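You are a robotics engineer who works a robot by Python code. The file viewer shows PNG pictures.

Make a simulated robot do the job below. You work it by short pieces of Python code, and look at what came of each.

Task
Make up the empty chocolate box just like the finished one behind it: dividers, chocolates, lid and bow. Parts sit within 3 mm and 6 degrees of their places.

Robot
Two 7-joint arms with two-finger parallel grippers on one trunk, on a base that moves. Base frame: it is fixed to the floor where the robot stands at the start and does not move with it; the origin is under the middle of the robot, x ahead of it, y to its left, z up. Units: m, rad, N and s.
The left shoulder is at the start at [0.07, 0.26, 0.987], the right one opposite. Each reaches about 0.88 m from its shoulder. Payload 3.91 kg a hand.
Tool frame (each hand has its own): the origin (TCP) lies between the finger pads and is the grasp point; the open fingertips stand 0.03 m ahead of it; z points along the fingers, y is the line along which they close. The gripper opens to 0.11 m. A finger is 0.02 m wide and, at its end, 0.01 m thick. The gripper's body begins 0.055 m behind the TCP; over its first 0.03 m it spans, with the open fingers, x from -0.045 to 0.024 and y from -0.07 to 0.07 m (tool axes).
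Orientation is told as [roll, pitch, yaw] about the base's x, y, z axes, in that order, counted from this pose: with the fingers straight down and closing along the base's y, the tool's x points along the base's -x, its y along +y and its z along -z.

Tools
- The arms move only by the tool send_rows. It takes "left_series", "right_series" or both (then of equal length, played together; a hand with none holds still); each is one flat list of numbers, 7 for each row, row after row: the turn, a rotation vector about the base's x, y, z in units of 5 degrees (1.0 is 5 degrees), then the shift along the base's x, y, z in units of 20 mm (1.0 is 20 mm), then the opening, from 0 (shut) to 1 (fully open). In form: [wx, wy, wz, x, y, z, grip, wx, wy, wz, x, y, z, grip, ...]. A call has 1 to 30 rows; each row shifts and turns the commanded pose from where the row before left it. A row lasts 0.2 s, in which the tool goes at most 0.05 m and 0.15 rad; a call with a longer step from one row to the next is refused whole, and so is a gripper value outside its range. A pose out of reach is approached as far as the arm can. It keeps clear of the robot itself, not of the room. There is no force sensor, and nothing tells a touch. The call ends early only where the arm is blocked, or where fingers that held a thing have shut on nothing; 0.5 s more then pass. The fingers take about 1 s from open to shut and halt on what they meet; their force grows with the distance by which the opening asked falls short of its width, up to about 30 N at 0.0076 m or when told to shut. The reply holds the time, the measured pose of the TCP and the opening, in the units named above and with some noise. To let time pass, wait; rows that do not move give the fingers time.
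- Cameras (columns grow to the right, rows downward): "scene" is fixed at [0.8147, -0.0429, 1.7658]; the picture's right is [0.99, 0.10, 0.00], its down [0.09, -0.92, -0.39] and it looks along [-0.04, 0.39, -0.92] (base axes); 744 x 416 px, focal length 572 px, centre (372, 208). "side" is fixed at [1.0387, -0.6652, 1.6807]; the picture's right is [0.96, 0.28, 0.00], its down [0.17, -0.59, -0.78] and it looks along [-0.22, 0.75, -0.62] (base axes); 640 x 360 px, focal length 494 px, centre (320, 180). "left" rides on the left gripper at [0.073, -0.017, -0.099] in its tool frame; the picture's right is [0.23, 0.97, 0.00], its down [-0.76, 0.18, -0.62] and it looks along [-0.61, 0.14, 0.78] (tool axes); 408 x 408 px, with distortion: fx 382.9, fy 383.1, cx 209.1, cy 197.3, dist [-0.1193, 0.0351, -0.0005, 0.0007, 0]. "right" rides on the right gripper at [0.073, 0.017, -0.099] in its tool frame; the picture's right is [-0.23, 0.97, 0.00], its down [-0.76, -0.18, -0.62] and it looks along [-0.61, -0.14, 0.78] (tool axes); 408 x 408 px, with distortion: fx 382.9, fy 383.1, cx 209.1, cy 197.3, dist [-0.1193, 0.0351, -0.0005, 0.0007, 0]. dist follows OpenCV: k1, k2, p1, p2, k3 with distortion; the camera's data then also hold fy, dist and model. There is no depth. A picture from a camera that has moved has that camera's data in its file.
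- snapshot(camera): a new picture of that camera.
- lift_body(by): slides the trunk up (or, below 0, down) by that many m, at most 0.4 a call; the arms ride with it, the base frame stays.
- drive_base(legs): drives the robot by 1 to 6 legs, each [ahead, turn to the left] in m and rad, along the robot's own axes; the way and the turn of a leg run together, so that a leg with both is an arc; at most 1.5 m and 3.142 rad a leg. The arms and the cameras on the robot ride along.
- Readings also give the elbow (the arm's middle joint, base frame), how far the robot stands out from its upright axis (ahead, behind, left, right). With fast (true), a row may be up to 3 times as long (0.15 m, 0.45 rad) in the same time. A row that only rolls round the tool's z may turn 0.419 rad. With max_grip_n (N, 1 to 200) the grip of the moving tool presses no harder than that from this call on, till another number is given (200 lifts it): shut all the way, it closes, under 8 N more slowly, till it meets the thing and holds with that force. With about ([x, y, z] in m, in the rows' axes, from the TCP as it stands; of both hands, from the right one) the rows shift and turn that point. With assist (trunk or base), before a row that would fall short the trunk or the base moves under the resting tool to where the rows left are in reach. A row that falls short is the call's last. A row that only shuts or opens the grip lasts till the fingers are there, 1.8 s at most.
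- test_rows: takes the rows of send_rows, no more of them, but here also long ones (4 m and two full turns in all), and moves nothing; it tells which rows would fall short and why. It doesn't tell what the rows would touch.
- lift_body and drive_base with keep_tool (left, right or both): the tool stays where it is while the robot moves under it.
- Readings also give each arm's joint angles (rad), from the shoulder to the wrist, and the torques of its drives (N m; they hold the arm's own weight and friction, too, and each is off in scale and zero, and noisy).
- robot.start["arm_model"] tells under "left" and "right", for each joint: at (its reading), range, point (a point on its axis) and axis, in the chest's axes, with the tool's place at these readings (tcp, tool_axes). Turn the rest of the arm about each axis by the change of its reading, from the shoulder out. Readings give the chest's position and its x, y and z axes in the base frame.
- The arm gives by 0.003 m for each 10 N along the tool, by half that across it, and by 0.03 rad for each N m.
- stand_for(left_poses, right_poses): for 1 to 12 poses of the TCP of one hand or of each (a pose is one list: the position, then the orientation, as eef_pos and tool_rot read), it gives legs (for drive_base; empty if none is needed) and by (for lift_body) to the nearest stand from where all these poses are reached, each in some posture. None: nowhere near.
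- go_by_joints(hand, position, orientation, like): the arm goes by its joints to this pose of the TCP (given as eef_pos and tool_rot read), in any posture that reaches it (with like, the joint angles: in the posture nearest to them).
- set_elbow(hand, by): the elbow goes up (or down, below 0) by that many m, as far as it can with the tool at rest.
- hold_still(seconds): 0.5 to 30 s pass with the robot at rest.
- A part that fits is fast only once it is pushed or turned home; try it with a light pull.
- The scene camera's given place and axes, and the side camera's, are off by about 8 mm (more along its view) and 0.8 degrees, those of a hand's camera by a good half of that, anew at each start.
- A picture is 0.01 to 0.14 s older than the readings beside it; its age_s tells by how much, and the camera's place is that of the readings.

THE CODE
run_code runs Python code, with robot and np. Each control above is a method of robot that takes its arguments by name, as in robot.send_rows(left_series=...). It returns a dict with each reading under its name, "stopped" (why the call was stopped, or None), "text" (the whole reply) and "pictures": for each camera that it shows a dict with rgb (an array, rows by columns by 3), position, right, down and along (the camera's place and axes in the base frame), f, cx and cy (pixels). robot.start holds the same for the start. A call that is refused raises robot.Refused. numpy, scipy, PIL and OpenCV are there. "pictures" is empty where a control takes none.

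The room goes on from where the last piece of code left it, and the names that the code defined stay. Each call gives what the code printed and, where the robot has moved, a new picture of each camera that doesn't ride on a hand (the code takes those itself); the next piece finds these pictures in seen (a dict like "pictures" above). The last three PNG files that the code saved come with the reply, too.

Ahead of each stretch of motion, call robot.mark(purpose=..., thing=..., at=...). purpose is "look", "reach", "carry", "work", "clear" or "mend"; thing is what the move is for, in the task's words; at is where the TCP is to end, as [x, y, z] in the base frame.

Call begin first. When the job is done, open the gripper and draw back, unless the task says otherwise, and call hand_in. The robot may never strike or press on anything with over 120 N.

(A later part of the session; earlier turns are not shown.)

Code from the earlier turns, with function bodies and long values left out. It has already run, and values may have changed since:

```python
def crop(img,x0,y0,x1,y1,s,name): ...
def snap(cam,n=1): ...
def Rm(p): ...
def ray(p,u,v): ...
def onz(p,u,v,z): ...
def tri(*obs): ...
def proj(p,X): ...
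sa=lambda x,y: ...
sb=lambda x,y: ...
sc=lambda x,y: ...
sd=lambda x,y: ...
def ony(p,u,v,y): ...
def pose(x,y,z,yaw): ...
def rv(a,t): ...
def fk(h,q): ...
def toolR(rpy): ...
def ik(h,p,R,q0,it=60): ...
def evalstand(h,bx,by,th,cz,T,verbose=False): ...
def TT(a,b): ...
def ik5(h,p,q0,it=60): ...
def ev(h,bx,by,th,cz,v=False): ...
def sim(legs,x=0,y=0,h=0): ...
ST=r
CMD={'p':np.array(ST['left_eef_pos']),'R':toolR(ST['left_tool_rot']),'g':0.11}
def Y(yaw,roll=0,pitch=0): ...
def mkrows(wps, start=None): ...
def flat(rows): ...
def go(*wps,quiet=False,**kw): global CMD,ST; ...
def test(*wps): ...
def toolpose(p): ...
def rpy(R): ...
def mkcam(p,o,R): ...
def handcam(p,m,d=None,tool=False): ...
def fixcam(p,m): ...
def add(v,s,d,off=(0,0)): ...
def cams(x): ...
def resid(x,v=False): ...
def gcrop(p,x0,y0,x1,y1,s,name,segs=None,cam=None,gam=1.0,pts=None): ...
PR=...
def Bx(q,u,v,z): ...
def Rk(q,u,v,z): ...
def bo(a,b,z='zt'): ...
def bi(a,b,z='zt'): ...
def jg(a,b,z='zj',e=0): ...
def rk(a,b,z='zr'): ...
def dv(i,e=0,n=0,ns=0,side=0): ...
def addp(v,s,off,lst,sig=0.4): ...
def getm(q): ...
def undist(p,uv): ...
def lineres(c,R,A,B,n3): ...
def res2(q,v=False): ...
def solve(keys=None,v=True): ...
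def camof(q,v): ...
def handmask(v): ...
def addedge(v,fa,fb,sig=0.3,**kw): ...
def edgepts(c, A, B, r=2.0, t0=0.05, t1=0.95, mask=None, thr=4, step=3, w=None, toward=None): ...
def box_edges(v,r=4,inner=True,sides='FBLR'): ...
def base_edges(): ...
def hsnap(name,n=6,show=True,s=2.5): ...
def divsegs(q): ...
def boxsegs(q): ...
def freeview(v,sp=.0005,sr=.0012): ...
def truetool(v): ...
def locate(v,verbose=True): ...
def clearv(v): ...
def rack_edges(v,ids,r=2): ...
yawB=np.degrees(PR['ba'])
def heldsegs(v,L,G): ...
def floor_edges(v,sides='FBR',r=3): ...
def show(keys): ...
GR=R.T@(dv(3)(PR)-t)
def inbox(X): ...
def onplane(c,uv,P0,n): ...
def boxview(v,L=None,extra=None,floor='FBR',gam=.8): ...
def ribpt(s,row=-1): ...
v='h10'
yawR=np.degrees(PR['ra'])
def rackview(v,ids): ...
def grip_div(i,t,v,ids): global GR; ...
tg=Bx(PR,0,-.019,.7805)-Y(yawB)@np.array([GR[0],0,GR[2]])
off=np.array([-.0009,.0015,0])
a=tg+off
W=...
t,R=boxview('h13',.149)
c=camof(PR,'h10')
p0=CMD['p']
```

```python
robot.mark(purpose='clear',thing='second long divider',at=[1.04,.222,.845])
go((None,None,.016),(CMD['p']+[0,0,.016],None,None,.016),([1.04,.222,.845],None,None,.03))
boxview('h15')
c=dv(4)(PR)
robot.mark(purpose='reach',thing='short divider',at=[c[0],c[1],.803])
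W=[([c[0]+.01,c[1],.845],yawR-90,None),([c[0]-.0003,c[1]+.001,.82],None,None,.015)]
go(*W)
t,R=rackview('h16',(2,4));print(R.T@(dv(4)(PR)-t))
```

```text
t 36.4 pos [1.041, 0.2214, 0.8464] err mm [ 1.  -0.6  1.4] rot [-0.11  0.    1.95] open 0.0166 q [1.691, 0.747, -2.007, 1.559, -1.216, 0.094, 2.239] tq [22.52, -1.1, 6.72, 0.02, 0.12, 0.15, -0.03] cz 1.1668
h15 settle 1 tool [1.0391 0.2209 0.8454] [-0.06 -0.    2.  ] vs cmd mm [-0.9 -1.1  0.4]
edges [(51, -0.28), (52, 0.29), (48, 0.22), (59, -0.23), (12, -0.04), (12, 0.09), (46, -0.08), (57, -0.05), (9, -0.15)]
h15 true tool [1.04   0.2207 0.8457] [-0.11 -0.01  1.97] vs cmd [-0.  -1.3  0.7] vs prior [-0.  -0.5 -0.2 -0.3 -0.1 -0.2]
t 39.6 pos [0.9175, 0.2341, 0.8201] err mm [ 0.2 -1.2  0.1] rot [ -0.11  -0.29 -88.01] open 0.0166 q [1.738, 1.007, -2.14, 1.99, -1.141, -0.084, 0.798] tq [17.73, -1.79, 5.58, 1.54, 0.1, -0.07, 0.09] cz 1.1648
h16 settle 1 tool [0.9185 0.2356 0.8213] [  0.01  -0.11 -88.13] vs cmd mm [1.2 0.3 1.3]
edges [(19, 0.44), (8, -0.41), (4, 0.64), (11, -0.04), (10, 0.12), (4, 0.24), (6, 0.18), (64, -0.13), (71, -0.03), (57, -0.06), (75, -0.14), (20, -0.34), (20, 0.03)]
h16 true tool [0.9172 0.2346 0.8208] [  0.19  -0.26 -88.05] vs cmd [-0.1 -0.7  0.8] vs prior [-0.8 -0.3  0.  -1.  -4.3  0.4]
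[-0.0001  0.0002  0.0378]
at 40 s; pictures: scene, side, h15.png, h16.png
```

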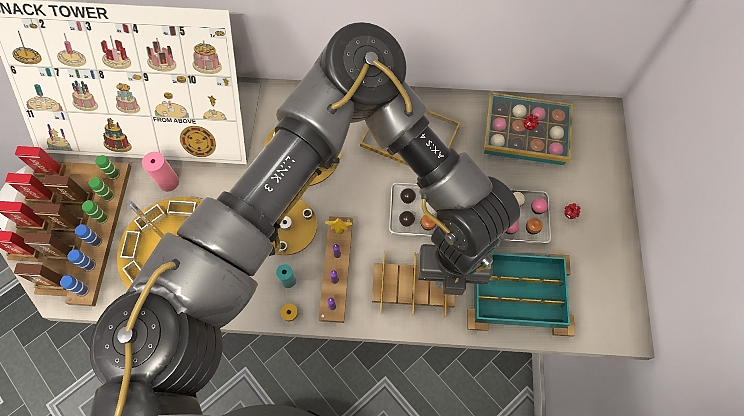

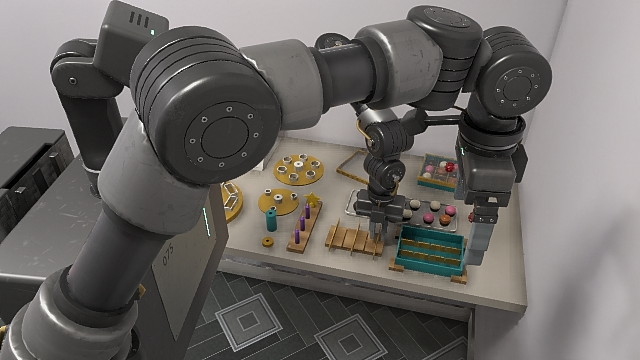

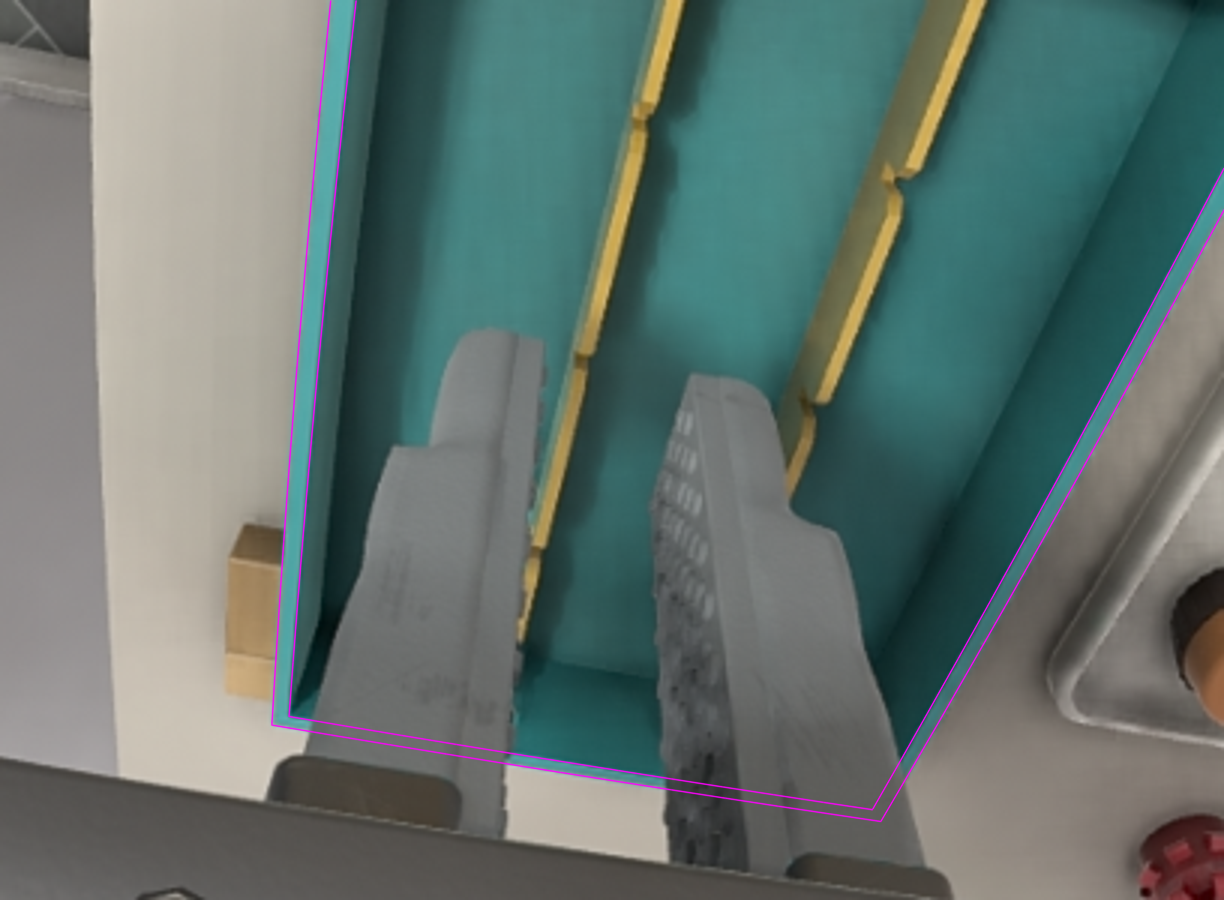

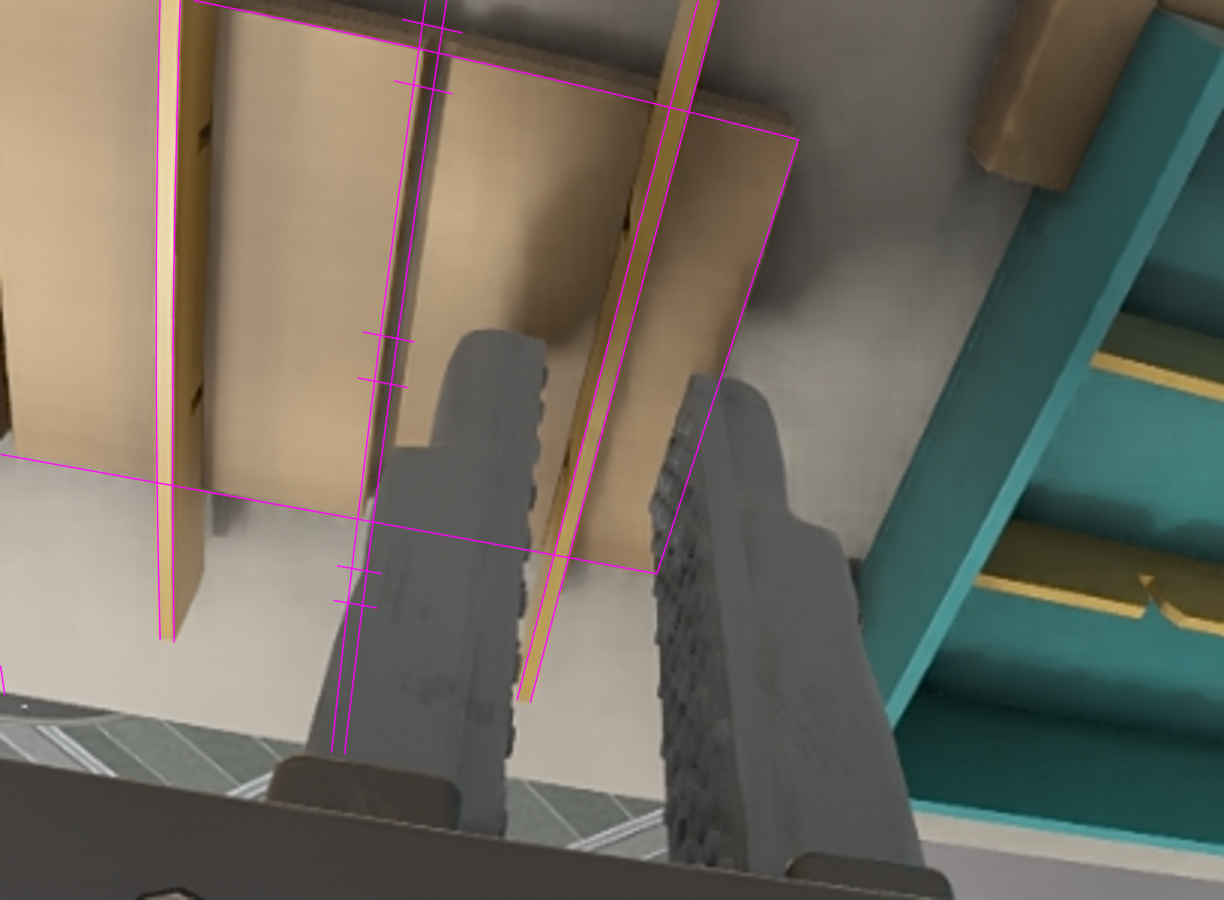

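```python
c=camof(PR,'h15')
for uv in[(649,104),(587,354),(538,548),(914,173),(823,402)]: print((inbox(onz(c,uv[0]/3,uv[1]/3,.7805))*1000).round(1))
grip_div(4,t,'h17',(2,))
assert ST['left_opening']>.0008
def carry_short(u,v,off):
    tg=Bx(PR,u,0,.7805)-Y(yawB-90)@np.array([GR[0],0,GR[2]]);print(tg)
    robot.mark(purpose='carry',thing='short divider',at=list(tg))
    p0=CMD['p'];a=tg+off
    W=[(p0+[0,0,.02],None,None,.01),(p0+[0.005,0,.042],None,None,.025),([a[0]-.01,a[1],.845],yawB-90,None),([a[0],a[1],.834],None,None,.009)]
    go(*W);return boxview(v,.112,floor='FLR')
t,R=carry_short(.038,'h18',np.array([-.0005,.0012,0]))
```

```text
[-41.3 -18.6 780.5]
[ -2.9 -18.5 780.5]
[ 34.9 -18.7 780.5]
[-41.2  19.7 780.5]
[ -3.5  19.4 780.5]
t 40.9 pos [0.9169, 0.2349, 0.8028] err mm [-0.8 -0.1 -0.1] rot [ -0.17  -0.29 -88.06] open 0.0013 q [1.695, 0.997, -2.143, 1.963, -1.11, -0.106, 0.78] tq [17.96, -0.92, 5.9, 1.52, 0.08, -0.08, 0.06] cz 1.1648
h17 settle 1 tool [0.9194 0.2351 0.8042] [ -0.26  -0.18 -88.03] vs cmd mm [1.7 0.1 1.2]
edges [(20, -0.01), (9, -0.42), (5, 0.1), (9, 0.62), (12, 0.1), (12, -0.12), (7, -0.17), (77, -0.03), (73, 0.03)]
h17 true tool [0.9179 0.2343 0.8036] [ -0.22  -0.23 -88.04] vs cmd [ 0.2 -0.7  0.7] vs prior [-0.2 -0.7  0.2  0.1  0.1  0.2]
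GR [ 0.0001 -0.0002  0.0207]
[1.088  0.24   0.8012]
t 43.4 pos [1.0879, 0.24, 0.8317] err mm [ 0.4 -1.2 -2.3] rot [ -0.17  -0.29 -88.06] open 0.0015 q [1.688, 0.621, -2.11, 1.272, -1.143, 0.23, 0.532] tq [25.45, -0.18, 5.27, -0.47, 0.14, -0.1, 0.09] cz 1.164
h18 settle 1 tool [1.0891 0.2401 0.8335] [ -0.27  -0.15 -88.05] vs cmd mm [ 1.7 -1.1 -0.5]
edges [(36, -0.18), (37, 0.21), (35, -0.18), (50, 0.15), (22, -0.44), (32, 0.11)]
h18 true tool [1.0885 0.2392 0.8334] [ -0.24  -0.24 -88.02] vs cmd [ 1.  -2.  -0.6] vs prior [ 0.  -0.8  0.8 -0.5  0.3  0.6]
held top [ 38.5 -56.9 813. ]
held top [ 38.4  -0.9 812.7]
held top [ 38.4  55.1 812.5]
at 43 s; pictures: scene, side, h17.png, h18.png
```

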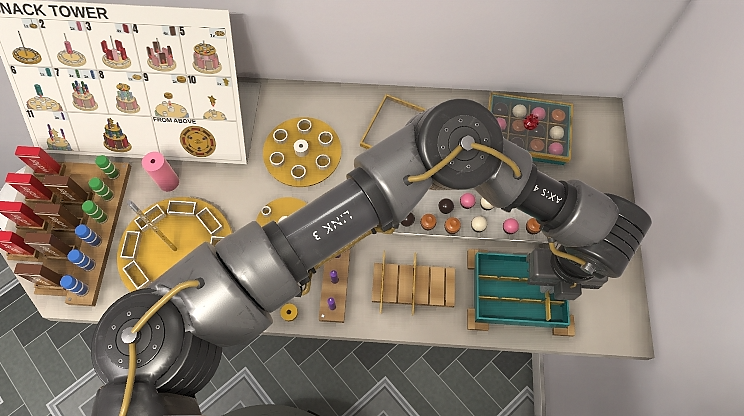

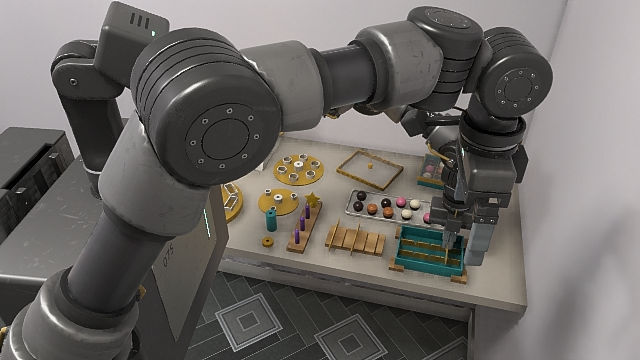

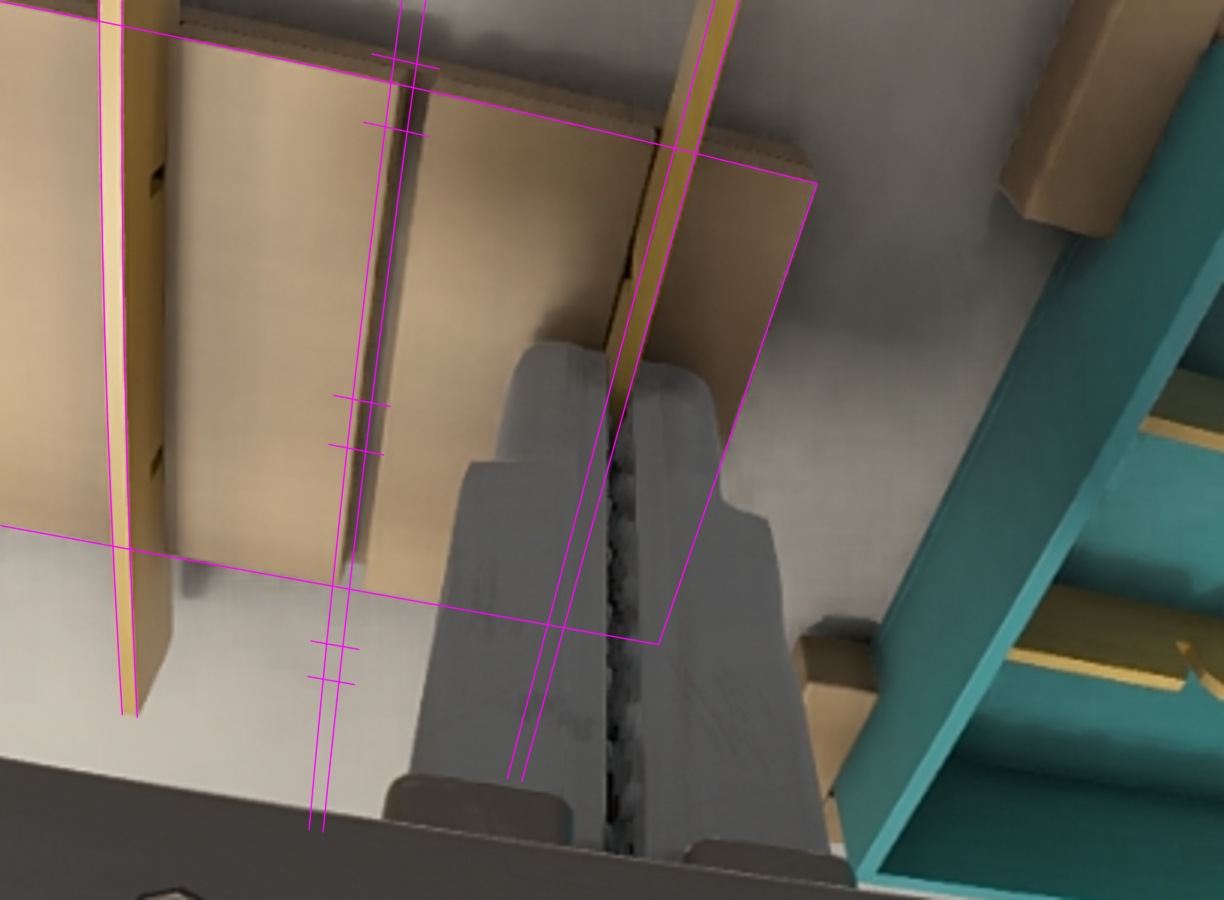

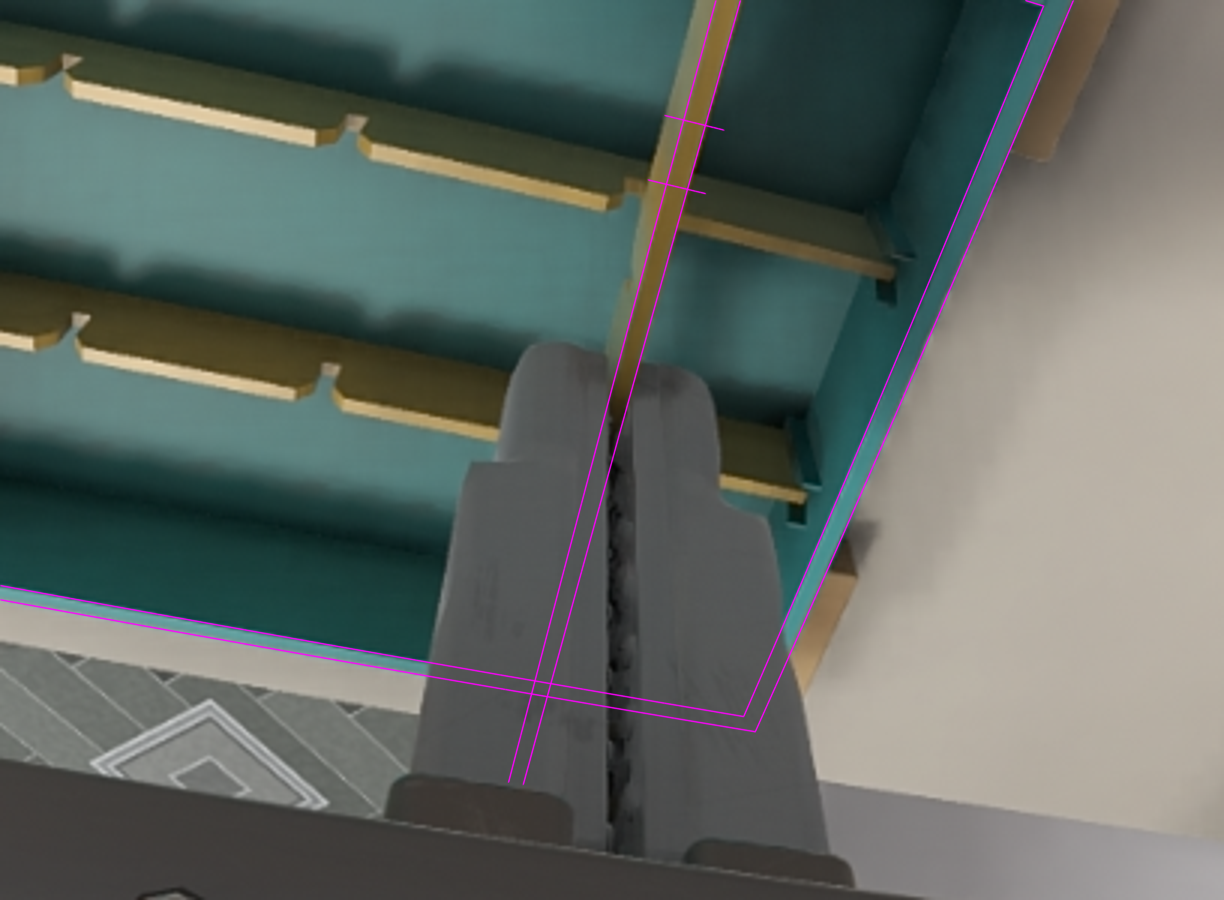

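```python
c=camof(PR,'h18')
for uv in[(16,77),(71,90),(316,138),(371,154),(607,203),(893,272),(34,344),(83,355),(296,394),(341,405),(805,498)]: print((inbox(onz(c,uv[0]/3,uv[1]/3,.7805))*1000).round(1))
go((CMD['p']+[-.0004,.001,-.012],Y(yawB-90,.2,.2),None,.006))
t,R=boxview('h19',.112,floor='FLR')
```

```text
[-41.5  19.2 780.5]
[-34.6  18.9 780.5]
[ -3.5  19.2 780.5]
[  3.6  18.7 780.5]
[ 34.4  19.2 780.5]
[ 74.1  19.2 780.5]
[-41.2 -18.6 780.5]
[-34.1 -18.9 780.5]
[ -3.2 -18.5 780.5]
[  3.4 -18.9 780.5]
[ 74.6 -18.8 780.5]
t 44.5 pos [1.0876, 0.2411, 0.8215] err mm [ 0.5 -1.1 -0.5] rot [ -0.06   0.17 -87.89] open 0.0015 q [1.663, 0.621, -2.11, 1.265, -1.126, 0.211, 0.532] tq [24.76, -0.85, 5.27, -0.71, 0.02, 0.06, 0.05] cz 1.164
h19 settle 1 tool [1.0869 0.2414 0.8221] [  0.16   0.13 -87.97] vs cmd mm [-0.1 -0.9  0.1]
edges [(34, -0.16), (35, 0.26), (8, -0.01), (34, -0.19), (49, 0.15), (21, -0.62), (32, 0.09)]
h19 true tool [1.0875 0.2403 0.8219] [  0.04   0.13 -87.92] vs cmd [ 0.4 -1.9 -0.1] vs prior [ 0.2 -0.9  0.1 -0.3  0.1  0.2]
held top [ 37.7 -55.6 801.1]
held top [ 37.5   0.4 801.3]
held top [ 37.4  56.4 801.4]
at 45 s; pictures: scene, side, h19.png
```

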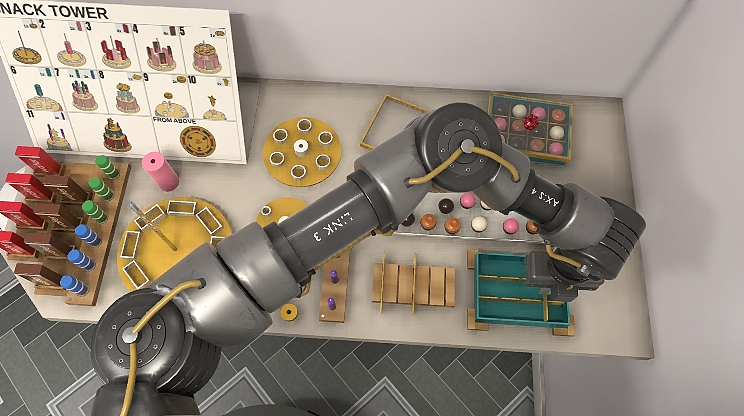

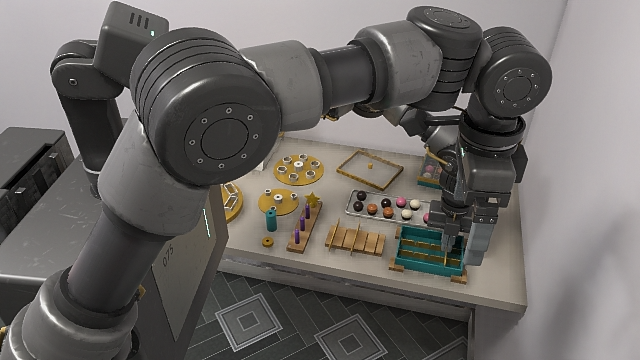

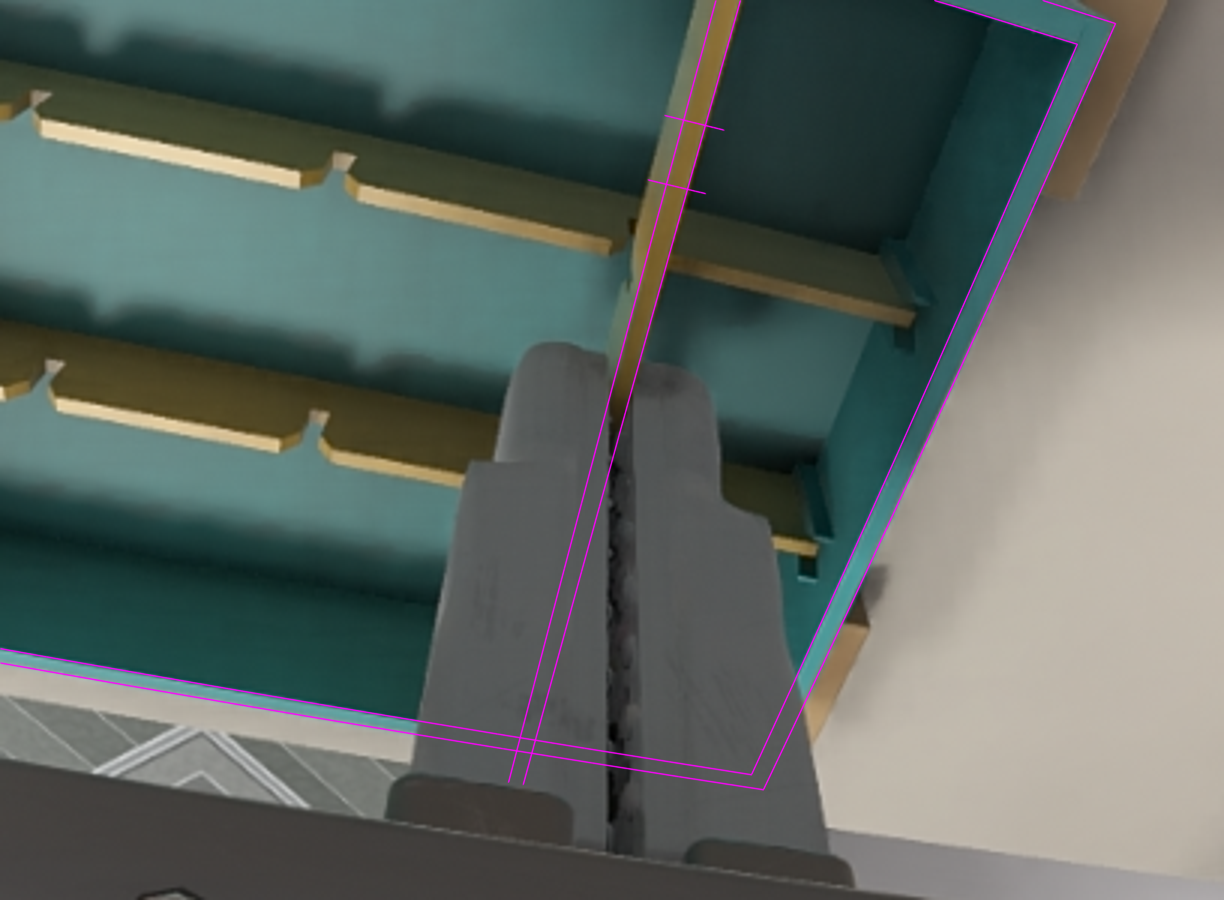

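```python
p0=CMD['p']
go((p0+[.0004,-.0002,-.005],None,None,.005),(p0+[.0004,-.0002,-.0222],None,None,.0045))
t,R=boxview('h20',.112,floor='FLR')
```

```text
t 46.0 pos [1.088, 0.2409, 0.8007] err mm [ 0.5 -1.1  0.9] rot [ -0.06   0.06 -87.89] open 0.0015 q [1.621, 0.609, -2.112, 1.232, -1.096, 0.201, 0.522] tq [23.7, 0.11, 4.9, -0.66, 0.18, 0.07, 0.03] cz 1.1641
h20 settle 1 tool [1.0887 0.2408 0.8003] [  0.05   0.05 -88.02] vs cmd mm [ 1.2 -1.2  0.5]
edges [(39, -0.24), (52, 0.22), (21, -0.11), (28, 0.07)]
h20 true tool [1.0882 0.2403 0.8015] [ -0.01   0.04 -87.94] vs cmd [ 0.7 -1.7  1.7] vs prior [-0.2 -0.5  1.  -0.2  0.1  0.2]
held top [ 38.3 -55.7 780.8]
held top [ 38.2   0.3 780.8]
held top [ 38.1  56.3 780.9]
at 46 s; pictures: scene, side, h20.png
```

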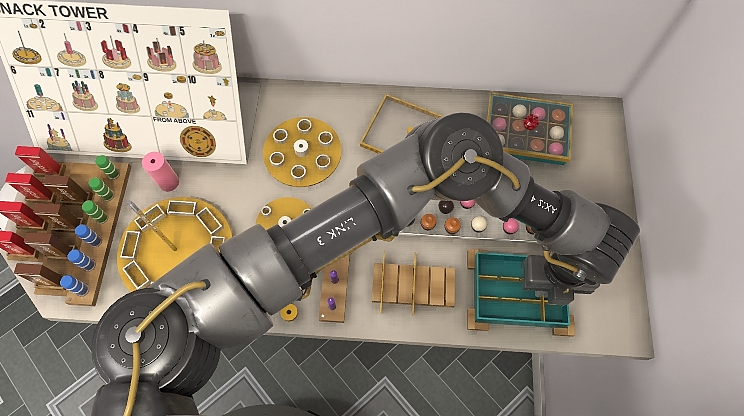

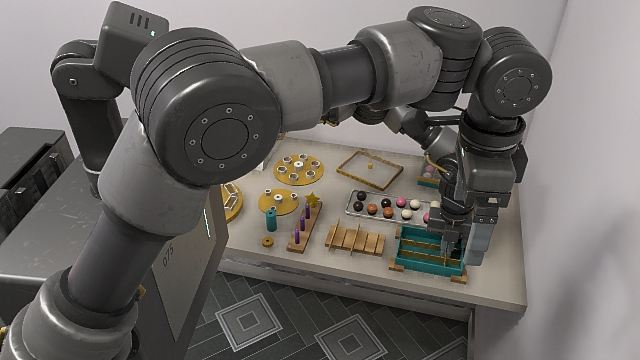

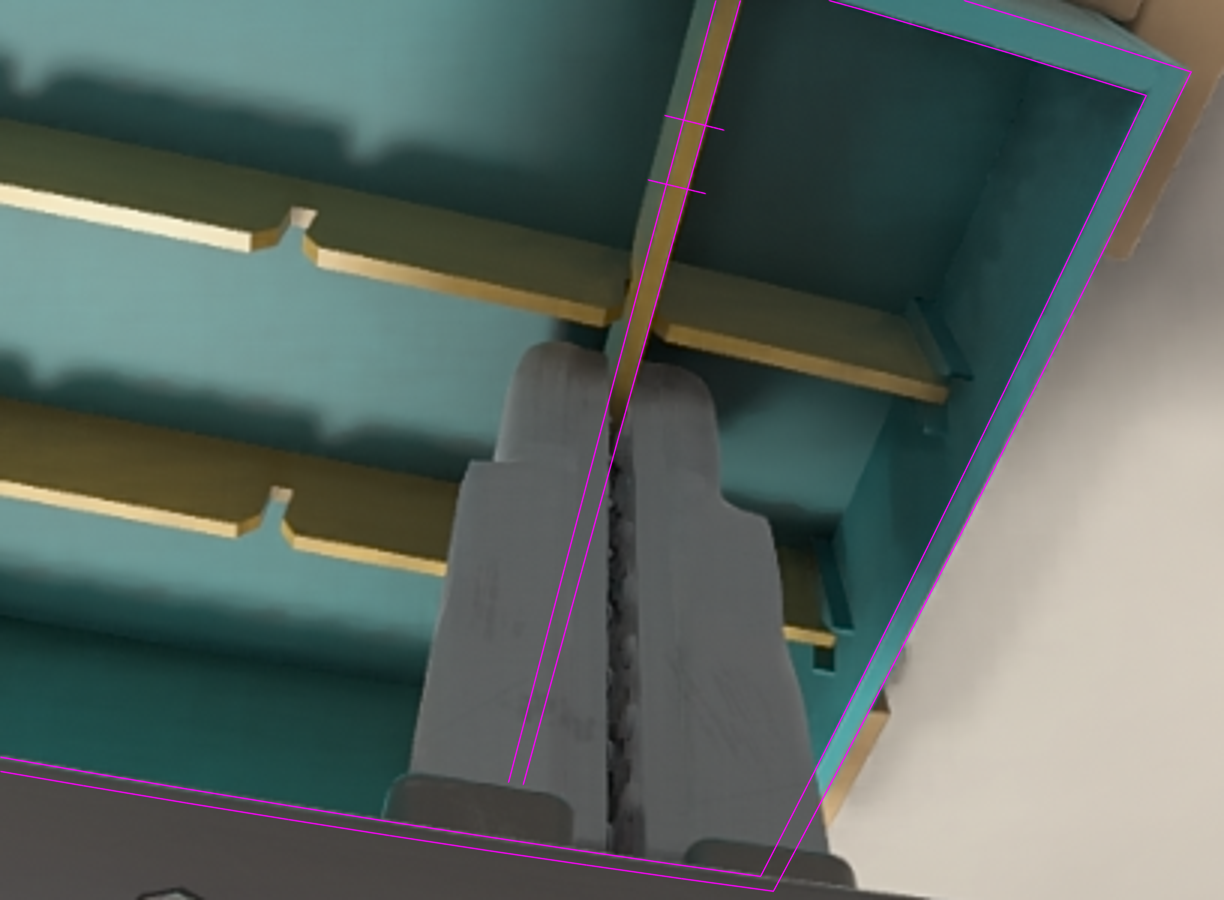

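```python
def next_short(i,v0,v1,ids,ids2):
    p0=CMD['p'];c=dv(i)(PR)
    robot.mark(purpose='clear',thing='short divider',at=list(p0+[0,0,.03]))
    go((None,None,.016),(p0+[0,0,.014],None,None,.016),(p0+[-.003,0,.035],None,None,.03),quiet=True)
    robot.mark(purpose='reach',thing='next short divider',at=[c[0],c[1],.803])
    go(([c[0]+.015,c[1],.838],yawR-90,None,.04),([c[0]+.0002,c[1]+.001,.82],None,None,.015))
    t,R=rackview(v0,ids);d=R.T@(dv(i)(PR)-t);print(d)
    assert np.abs(d[:2]).max()<.002
    grip_div(i,t,v1,ids2)
    assert ST['left_opening']>.0008
next_short(2,'h21','h22',(0,2),(0,))
t,R=carry_short(0,'h23',np.array([-.0006,.0018,0]))
```

```text
t 49.4 pos [0.8606, 0.2324, 0.8195] err mm [-1.2 -0.9 -0.5] rot [  0.     0.06 -88.01] open 0.0161 q [1.737, 1.124, -2.154, 2.171, -1.169, -0.18, 0.85] tq [14.67, -1.44, 5.52, 2.12, 0.03, -0.02, 0.02] cz 1.1666
h21 settle 1 tool [0.8609 0.2316 0.8185] [  0.08   0.21 -88.01] vs cmd mm [-0.9 -1.7 -1.5]
edges [(44, 0.54), (47, 0.26), (6, 0.06), (4, 0.97), (11, -0.11), (10, -0.07), (3, -0.13), (9, -0.08), (9, -0.16), (4, 0.27), (5, 0.03), (59, -0.23), (60, -0.05), (60, 0.01), (77, -0.01), (14, -0.37), (8, -0.22)]
h21 true tool [0.8604 0.2322 0.8199] [  0.32   0.02 -87.93] vs cmd [-1.4 -1.1 -0.1] vs prior [-0.3  0.2  0.9 -1.7 -4.8  1.2]
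[0.0001 0.001  0.0369]
t 50.7 pos [0.8615, 0.2328, 0.8033] err mm [-1.5 -0.7 -0.5] rot [ -0.17   0.06 -87.89] open 0.0014 q [1.689, 1.11, -2.157, 2.138, -1.133, -0.206, 0.827] tq [14.98, -2.05, 5.4, 2.11, 0.12, -0.12, 0.1] cz 1.1666
h22 settle 1 tool [0.8622 0.2334 0.8022] [ -0.04   0.1  -88.02] vs cmd mm [-0.7 -0.  -1.6]
edges [(43, 0.34), (19, 0.29), (6, -0.13), (7, 0.01), (9, 1.0), (12, -0.06), (12, 0.02), (11, -0.24), (10, -0.2), (4, 0.17), (4, -0.0), (77, -0.15), (77, -0.12), (7, -0.65)]
h22 true tool [0.8621 0.2323 0.8031] [  0.09  -0.03 -87.94] vs cmd [-0.8 -1.1 -0.7] vs prior [ 0.2 -0.8  0.3 -1.7 -3.6  0.3]
GR [ 0.     -0.0006  0.0201]
[1.05   0.2388 0.8006]
t 53.2 pos [1.0488, 0.2388, 0.8332] err mm [-0.6 -1.8 -0.8] rot [ -0.17   0.06 -87.89] open 0.0014 q [1.698, 0.728, -2.079, 1.475, -1.161, 0.134, 0.609] tq [23.39, -0.57, 6.15, -0.23, 0.14, -0.11, 0.13] cz 1.1653
h23 settle 1 tool [1.0487 0.2395 0.8336] [ -0.07   0.11 -88.11] vs cmd mm [-0.7 -1.1 -0.4]
edges [(12, -0.32), (28, 0.06), (21, 0.12), (18, 0.12), (67, -0.29), (42, 0.06), (58, 0.12), (18, -0.51), (33, 0.26), (40, 0.08)]
h23 true tool [1.0499 0.2383 0.8337] [ -0.22  -0.08 -87.94] vs cmd [ 0.5 -2.3 -0.3] vs prior [ 1.2 -0.8  0.3 -3.   1.6  1.1]
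held top [ -0.  -56.5 813.7]
held top [ -0.2  -0.5 813.6]
held top [ -0.3  55.5 813.5]
at 53 s; pictures: scene, side, h21.png, h22.png, h23.png
```

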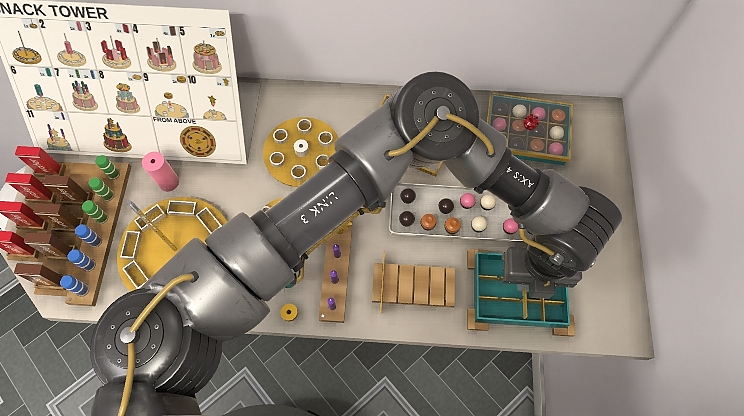

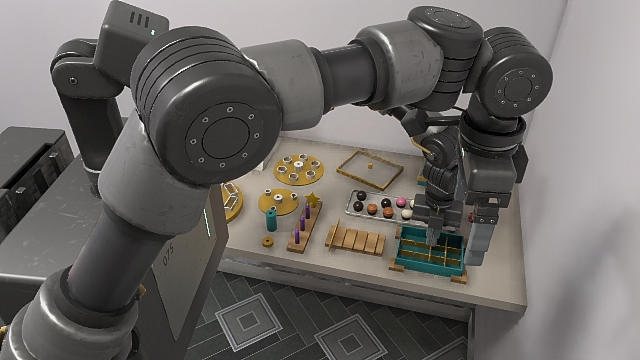

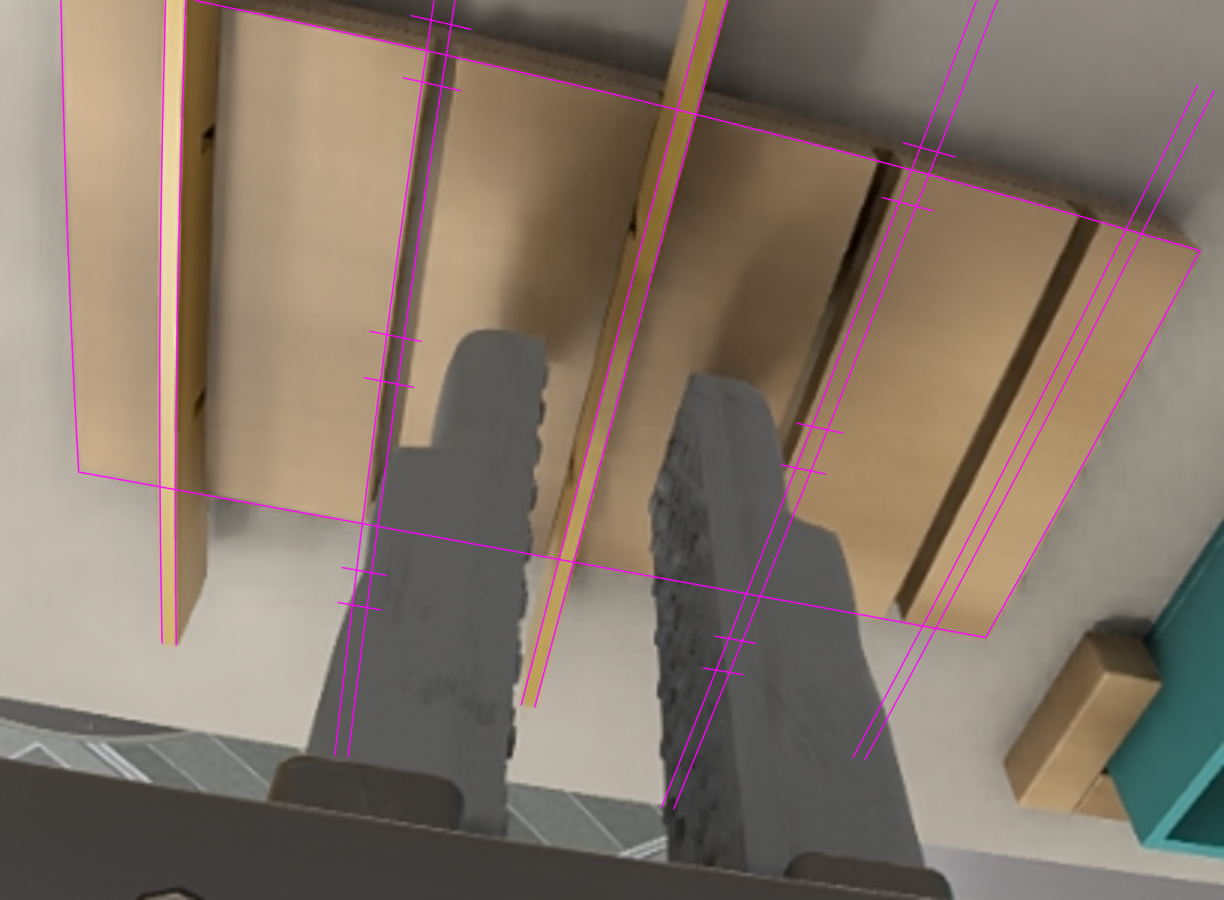

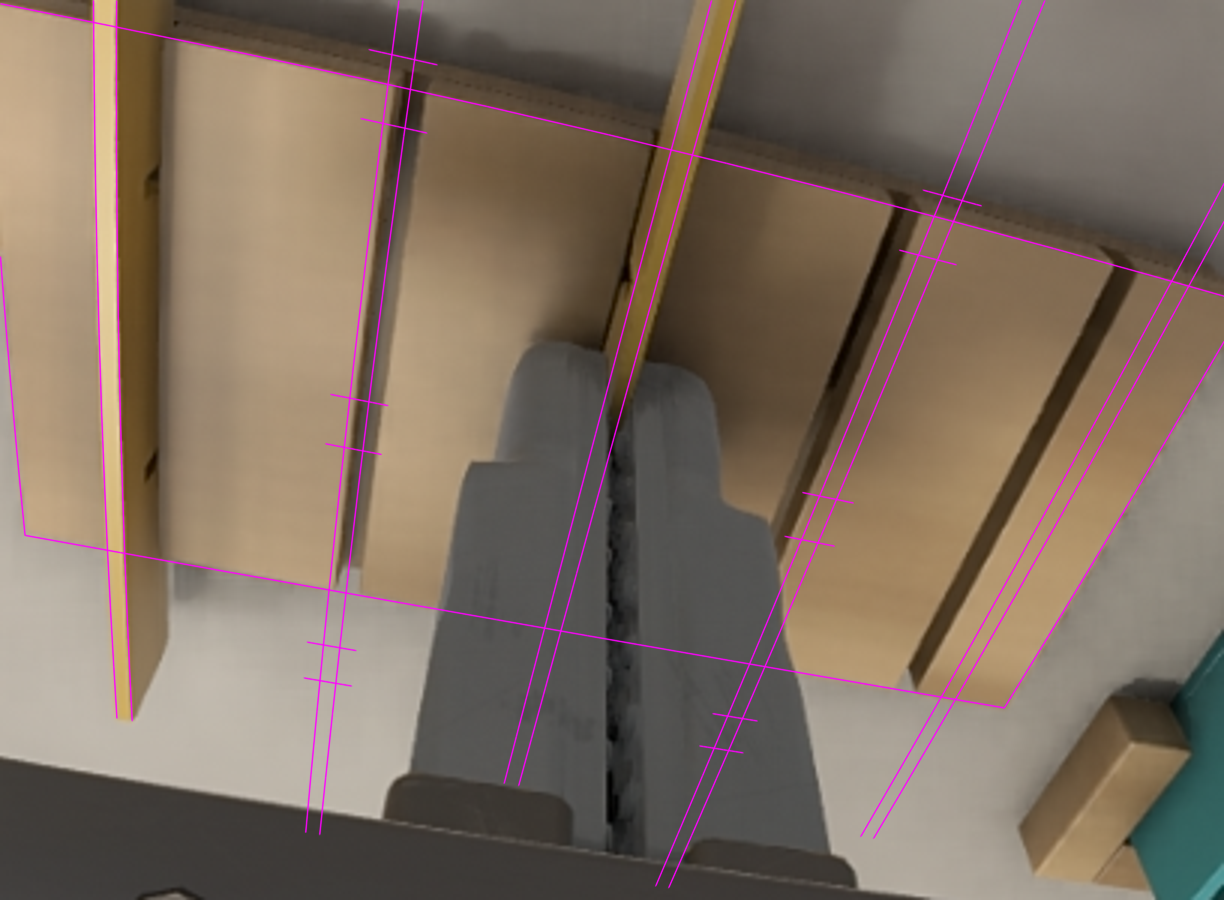

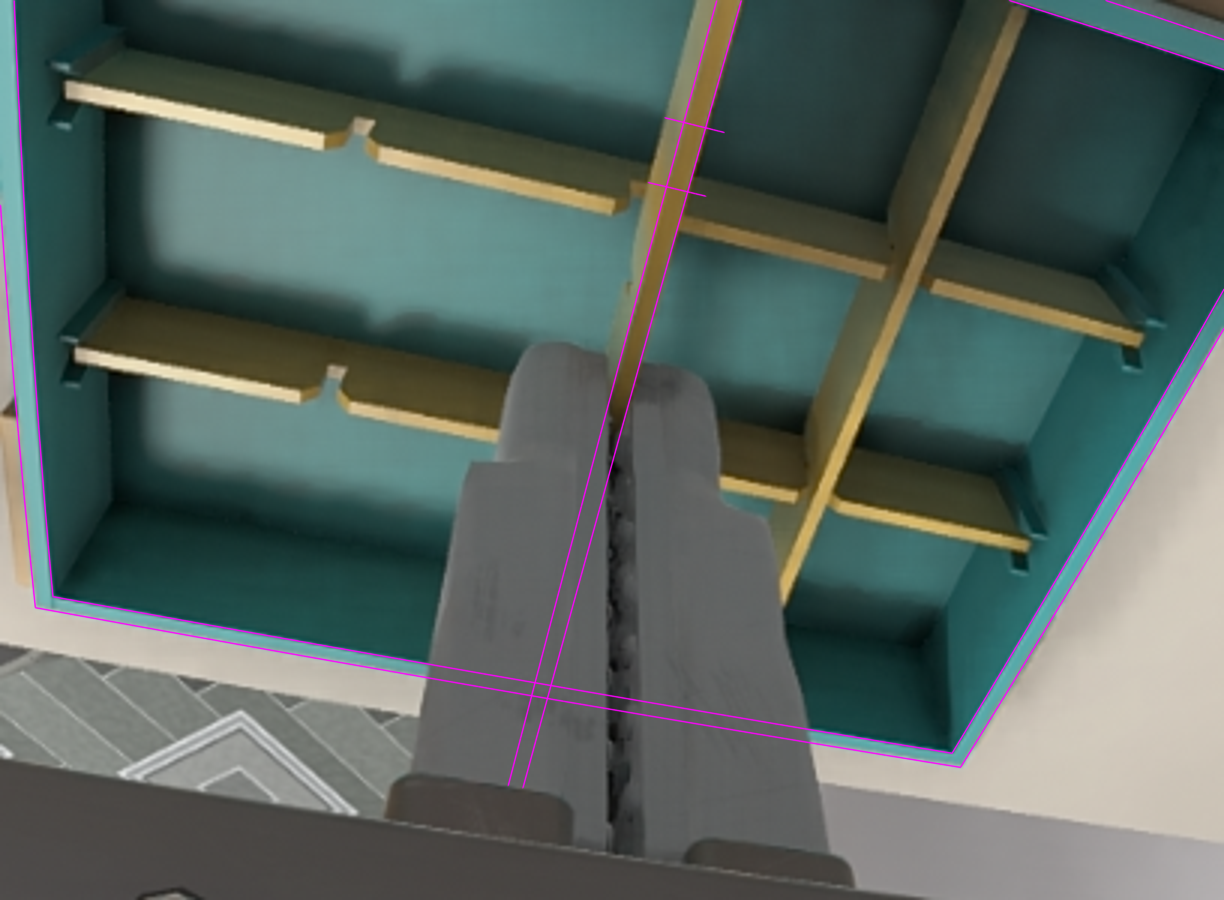

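```python
def slot_short(u,t,R,v):
    d=Bx(PR,u,.0001,.7805)-(t+R@(GR*[1,0,1]));p0=CMD['p'];print(d);assert np.abs(d[:2]).max()<.0015
    go((p0+[d[0],d[1],-.004],None,None,.005),(p0+[d[0],d[1],-.016],None,None,.006),(p0+d+[0,0,-.0016],None,None,.0048))
    return boxview(v,.112,floor='FLR')
t,R=slot_short(0,t,R,'h24')
```

```text
[ 0.0001  0.0006 -0.0331]
t 54.9 pos [1.0485, 0.2412, 0.7984] err mm [-1.  -0.1 -0.9] rot [ -0.06   0.06 -87.89] open 0.0014 q [1.644, 0.707, -2.117, 1.431, -1.084, 0.12, 0.599] tq [21.7, -1.06, 5.65, -0.19, 0.21, -0.09, 0.07] cz 1.1652
h24 settle 1 tool [1.0502 0.2407 0.8   ] [  0.01   0.   -88.01] vs cmd mm [ 0.6 -0.5  0.7]
edges [(31, -0.12), (45, 0.06), (18, 0.17), (18, 0.04), (25, 0.09)]
h24 true tool [1.0503 0.242  0.7999] [ -0.     0.04 -87.96] vs cmd [0.7 0.7 0.6] vs prior [ 0.9  1.   0.7  0.2 -0.3 -0.1]
held top [  0.5 -52.8 779.8]
held top [  0.4   3.2 779.8]
held top [  0.3  59.2 779.8]
at 55 s; pictures: scene, side, h24.png
```

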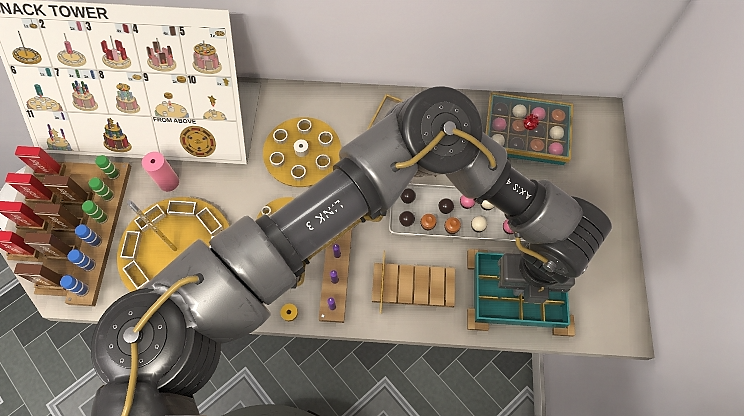

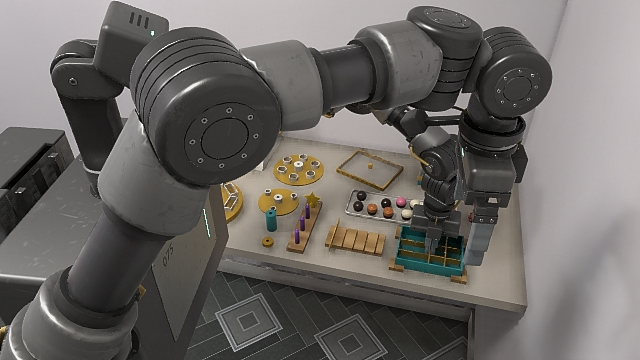

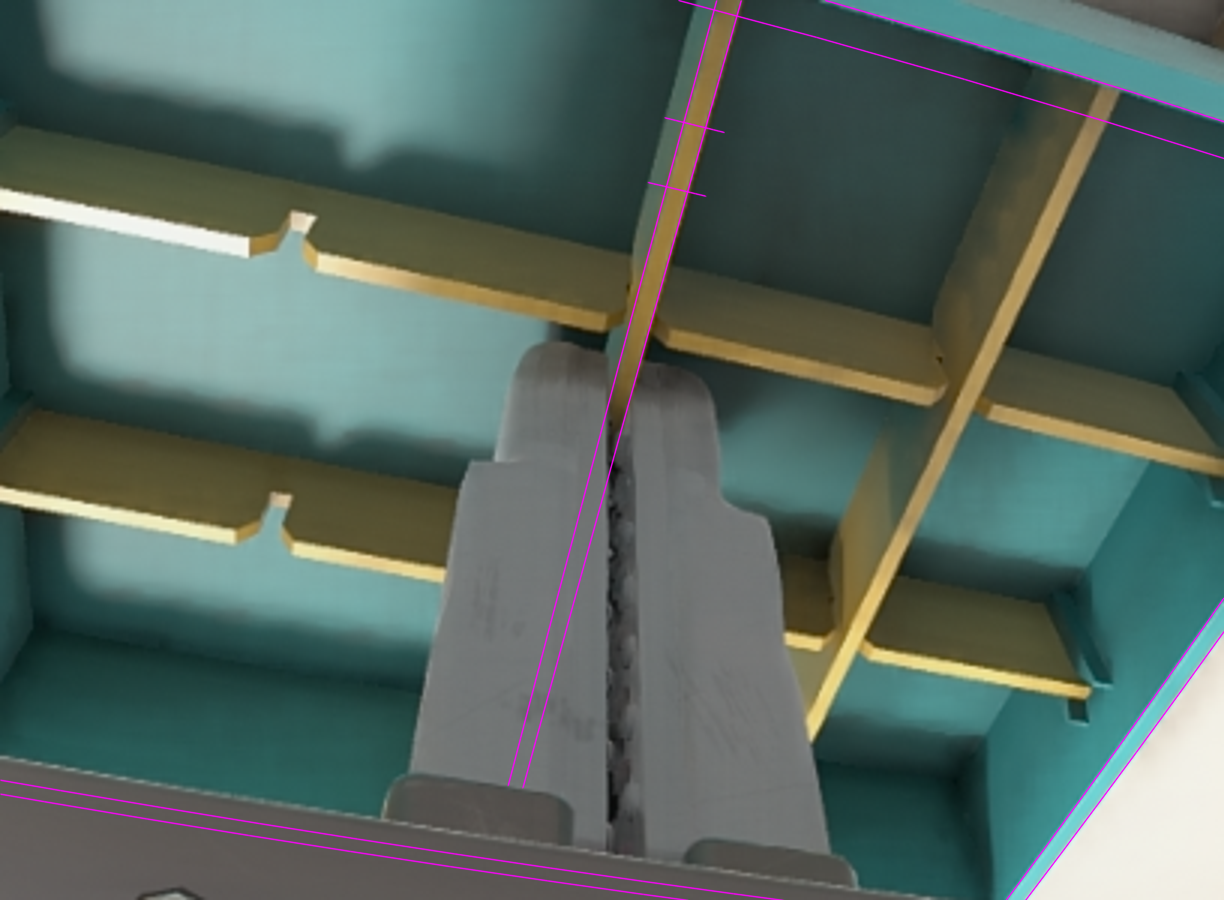

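```python
clearv('h24');clearv('h8')
next_short(0,'h25','h26',(0,),())
t,R=carry_short(-.038,'h27',np.array([-.0005,.0021,0]))
```

```text
t 58.5 pos [0.8048, 0.2301, 0.8204] err mm [-1.  -1.7  0.4] rot [  0.11   0.17 -88.06] open 0.0162 q [1.742, 1.243, -2.175, 2.334, -1.206, -0.258, 0.887] tq [12.46, -1.99, 4.92, 2.4, 0.01, 0.08, 0.01] cz 1.1648
h25 settle 1 tool [0.8064 0.2297 0.8211] [ -0.04  -0.03 -88.11] vs cmd mm [ 0.7 -2.   1.1]
edges [(20, -0.41), (8, -0.07), (9, -0.1), (9, 0.06), (7, -0.28), (8, 0.24), (6, 0.12), (55, 0.21), (71, 0.16)]
h25 true tool [0.8051 0.2297 0.82  ] [  0.08   0.05 -88.04] vs cmd [-0.7 -2.1 -0. ] vs prior [-0.5 -0.2 -0.8 -0.4 -0.7  0.8]
[0.001  0.0004 0.037 ]
t 60.0 pos [0.8046, 0.232, 0.8022] err mm [-1.6 -0.8 -1.5] rot [  0.     0.17 -88.12] open 0.0013 q [1.688, 1.232, -2.182, 2.295, -1.159, -0.291, 0.848] tq [12.76, -1.2, 4.89, 2.78, 0.02, -0.03, 0.09] cz 1.1648
h26 settle 1 tool [0.8065 0.231  0.8033] [ -0.07   0.04 -88.09] vs cmd mm [ 0.3 -1.9 -0.4]
edges [(22, -0.01), (9, 0.05), (8, -0.28), (10, 0.05), (7, 0.13), (4, 0.22), (6, -0.15)]
h26 true tool [0.8059 0.2312 0.8033] [ -0.02   0.1  -88.09] vs cmd [-0.3 -1.7 -0.4] vs prior [ 0.4 -0.3  0.6 -0.2 -0.2  0.2]
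GR [-0.0004 -0.0004  0.0204]
[1.012  0.238  0.8009]
t 62.7 pos [1.011, 0.24, 0.8317] err mm [-0.5 -0.1 -2.3] rot [  0.     0.17 -88.06] open 0.0013 q [1.717, 0.817, -2.087, 1.644, -1.157, 0.072, 0.675] tq [20.9, -1.86, 6.26, 0.09, 0.17, -0.09, 0.08] cz 1.1666
h27 settle 1 tool [1.0118 0.2389 0.8338] [ -0.12   0.06 -88.02] vs cmd mm [ 0.3 -1.2 -0.2]
edges [(11, -0.44), (26, -0.01), (21, 0.13), (46, 0.13), (71, -0.35), (14, 0.16), (10, -0.04), (33, 0.22), (11, 0.35)]
h27 true tool [1.0117 0.2381 0.8337] [ -0.1    0.03 -88.06] vs cmd [ 0.2 -2.  -0.3] vs prior [ 0.3 -1.3  0.9 -1.6  0.7 -0.4]
held top [-38.3 -55.8 813.3]
held top [-38.4   0.2 813.3]
held top [-38.4  56.2 813.3]
at 63 s; pictures: scene, side, h25.png, h26.png, h27.png
```

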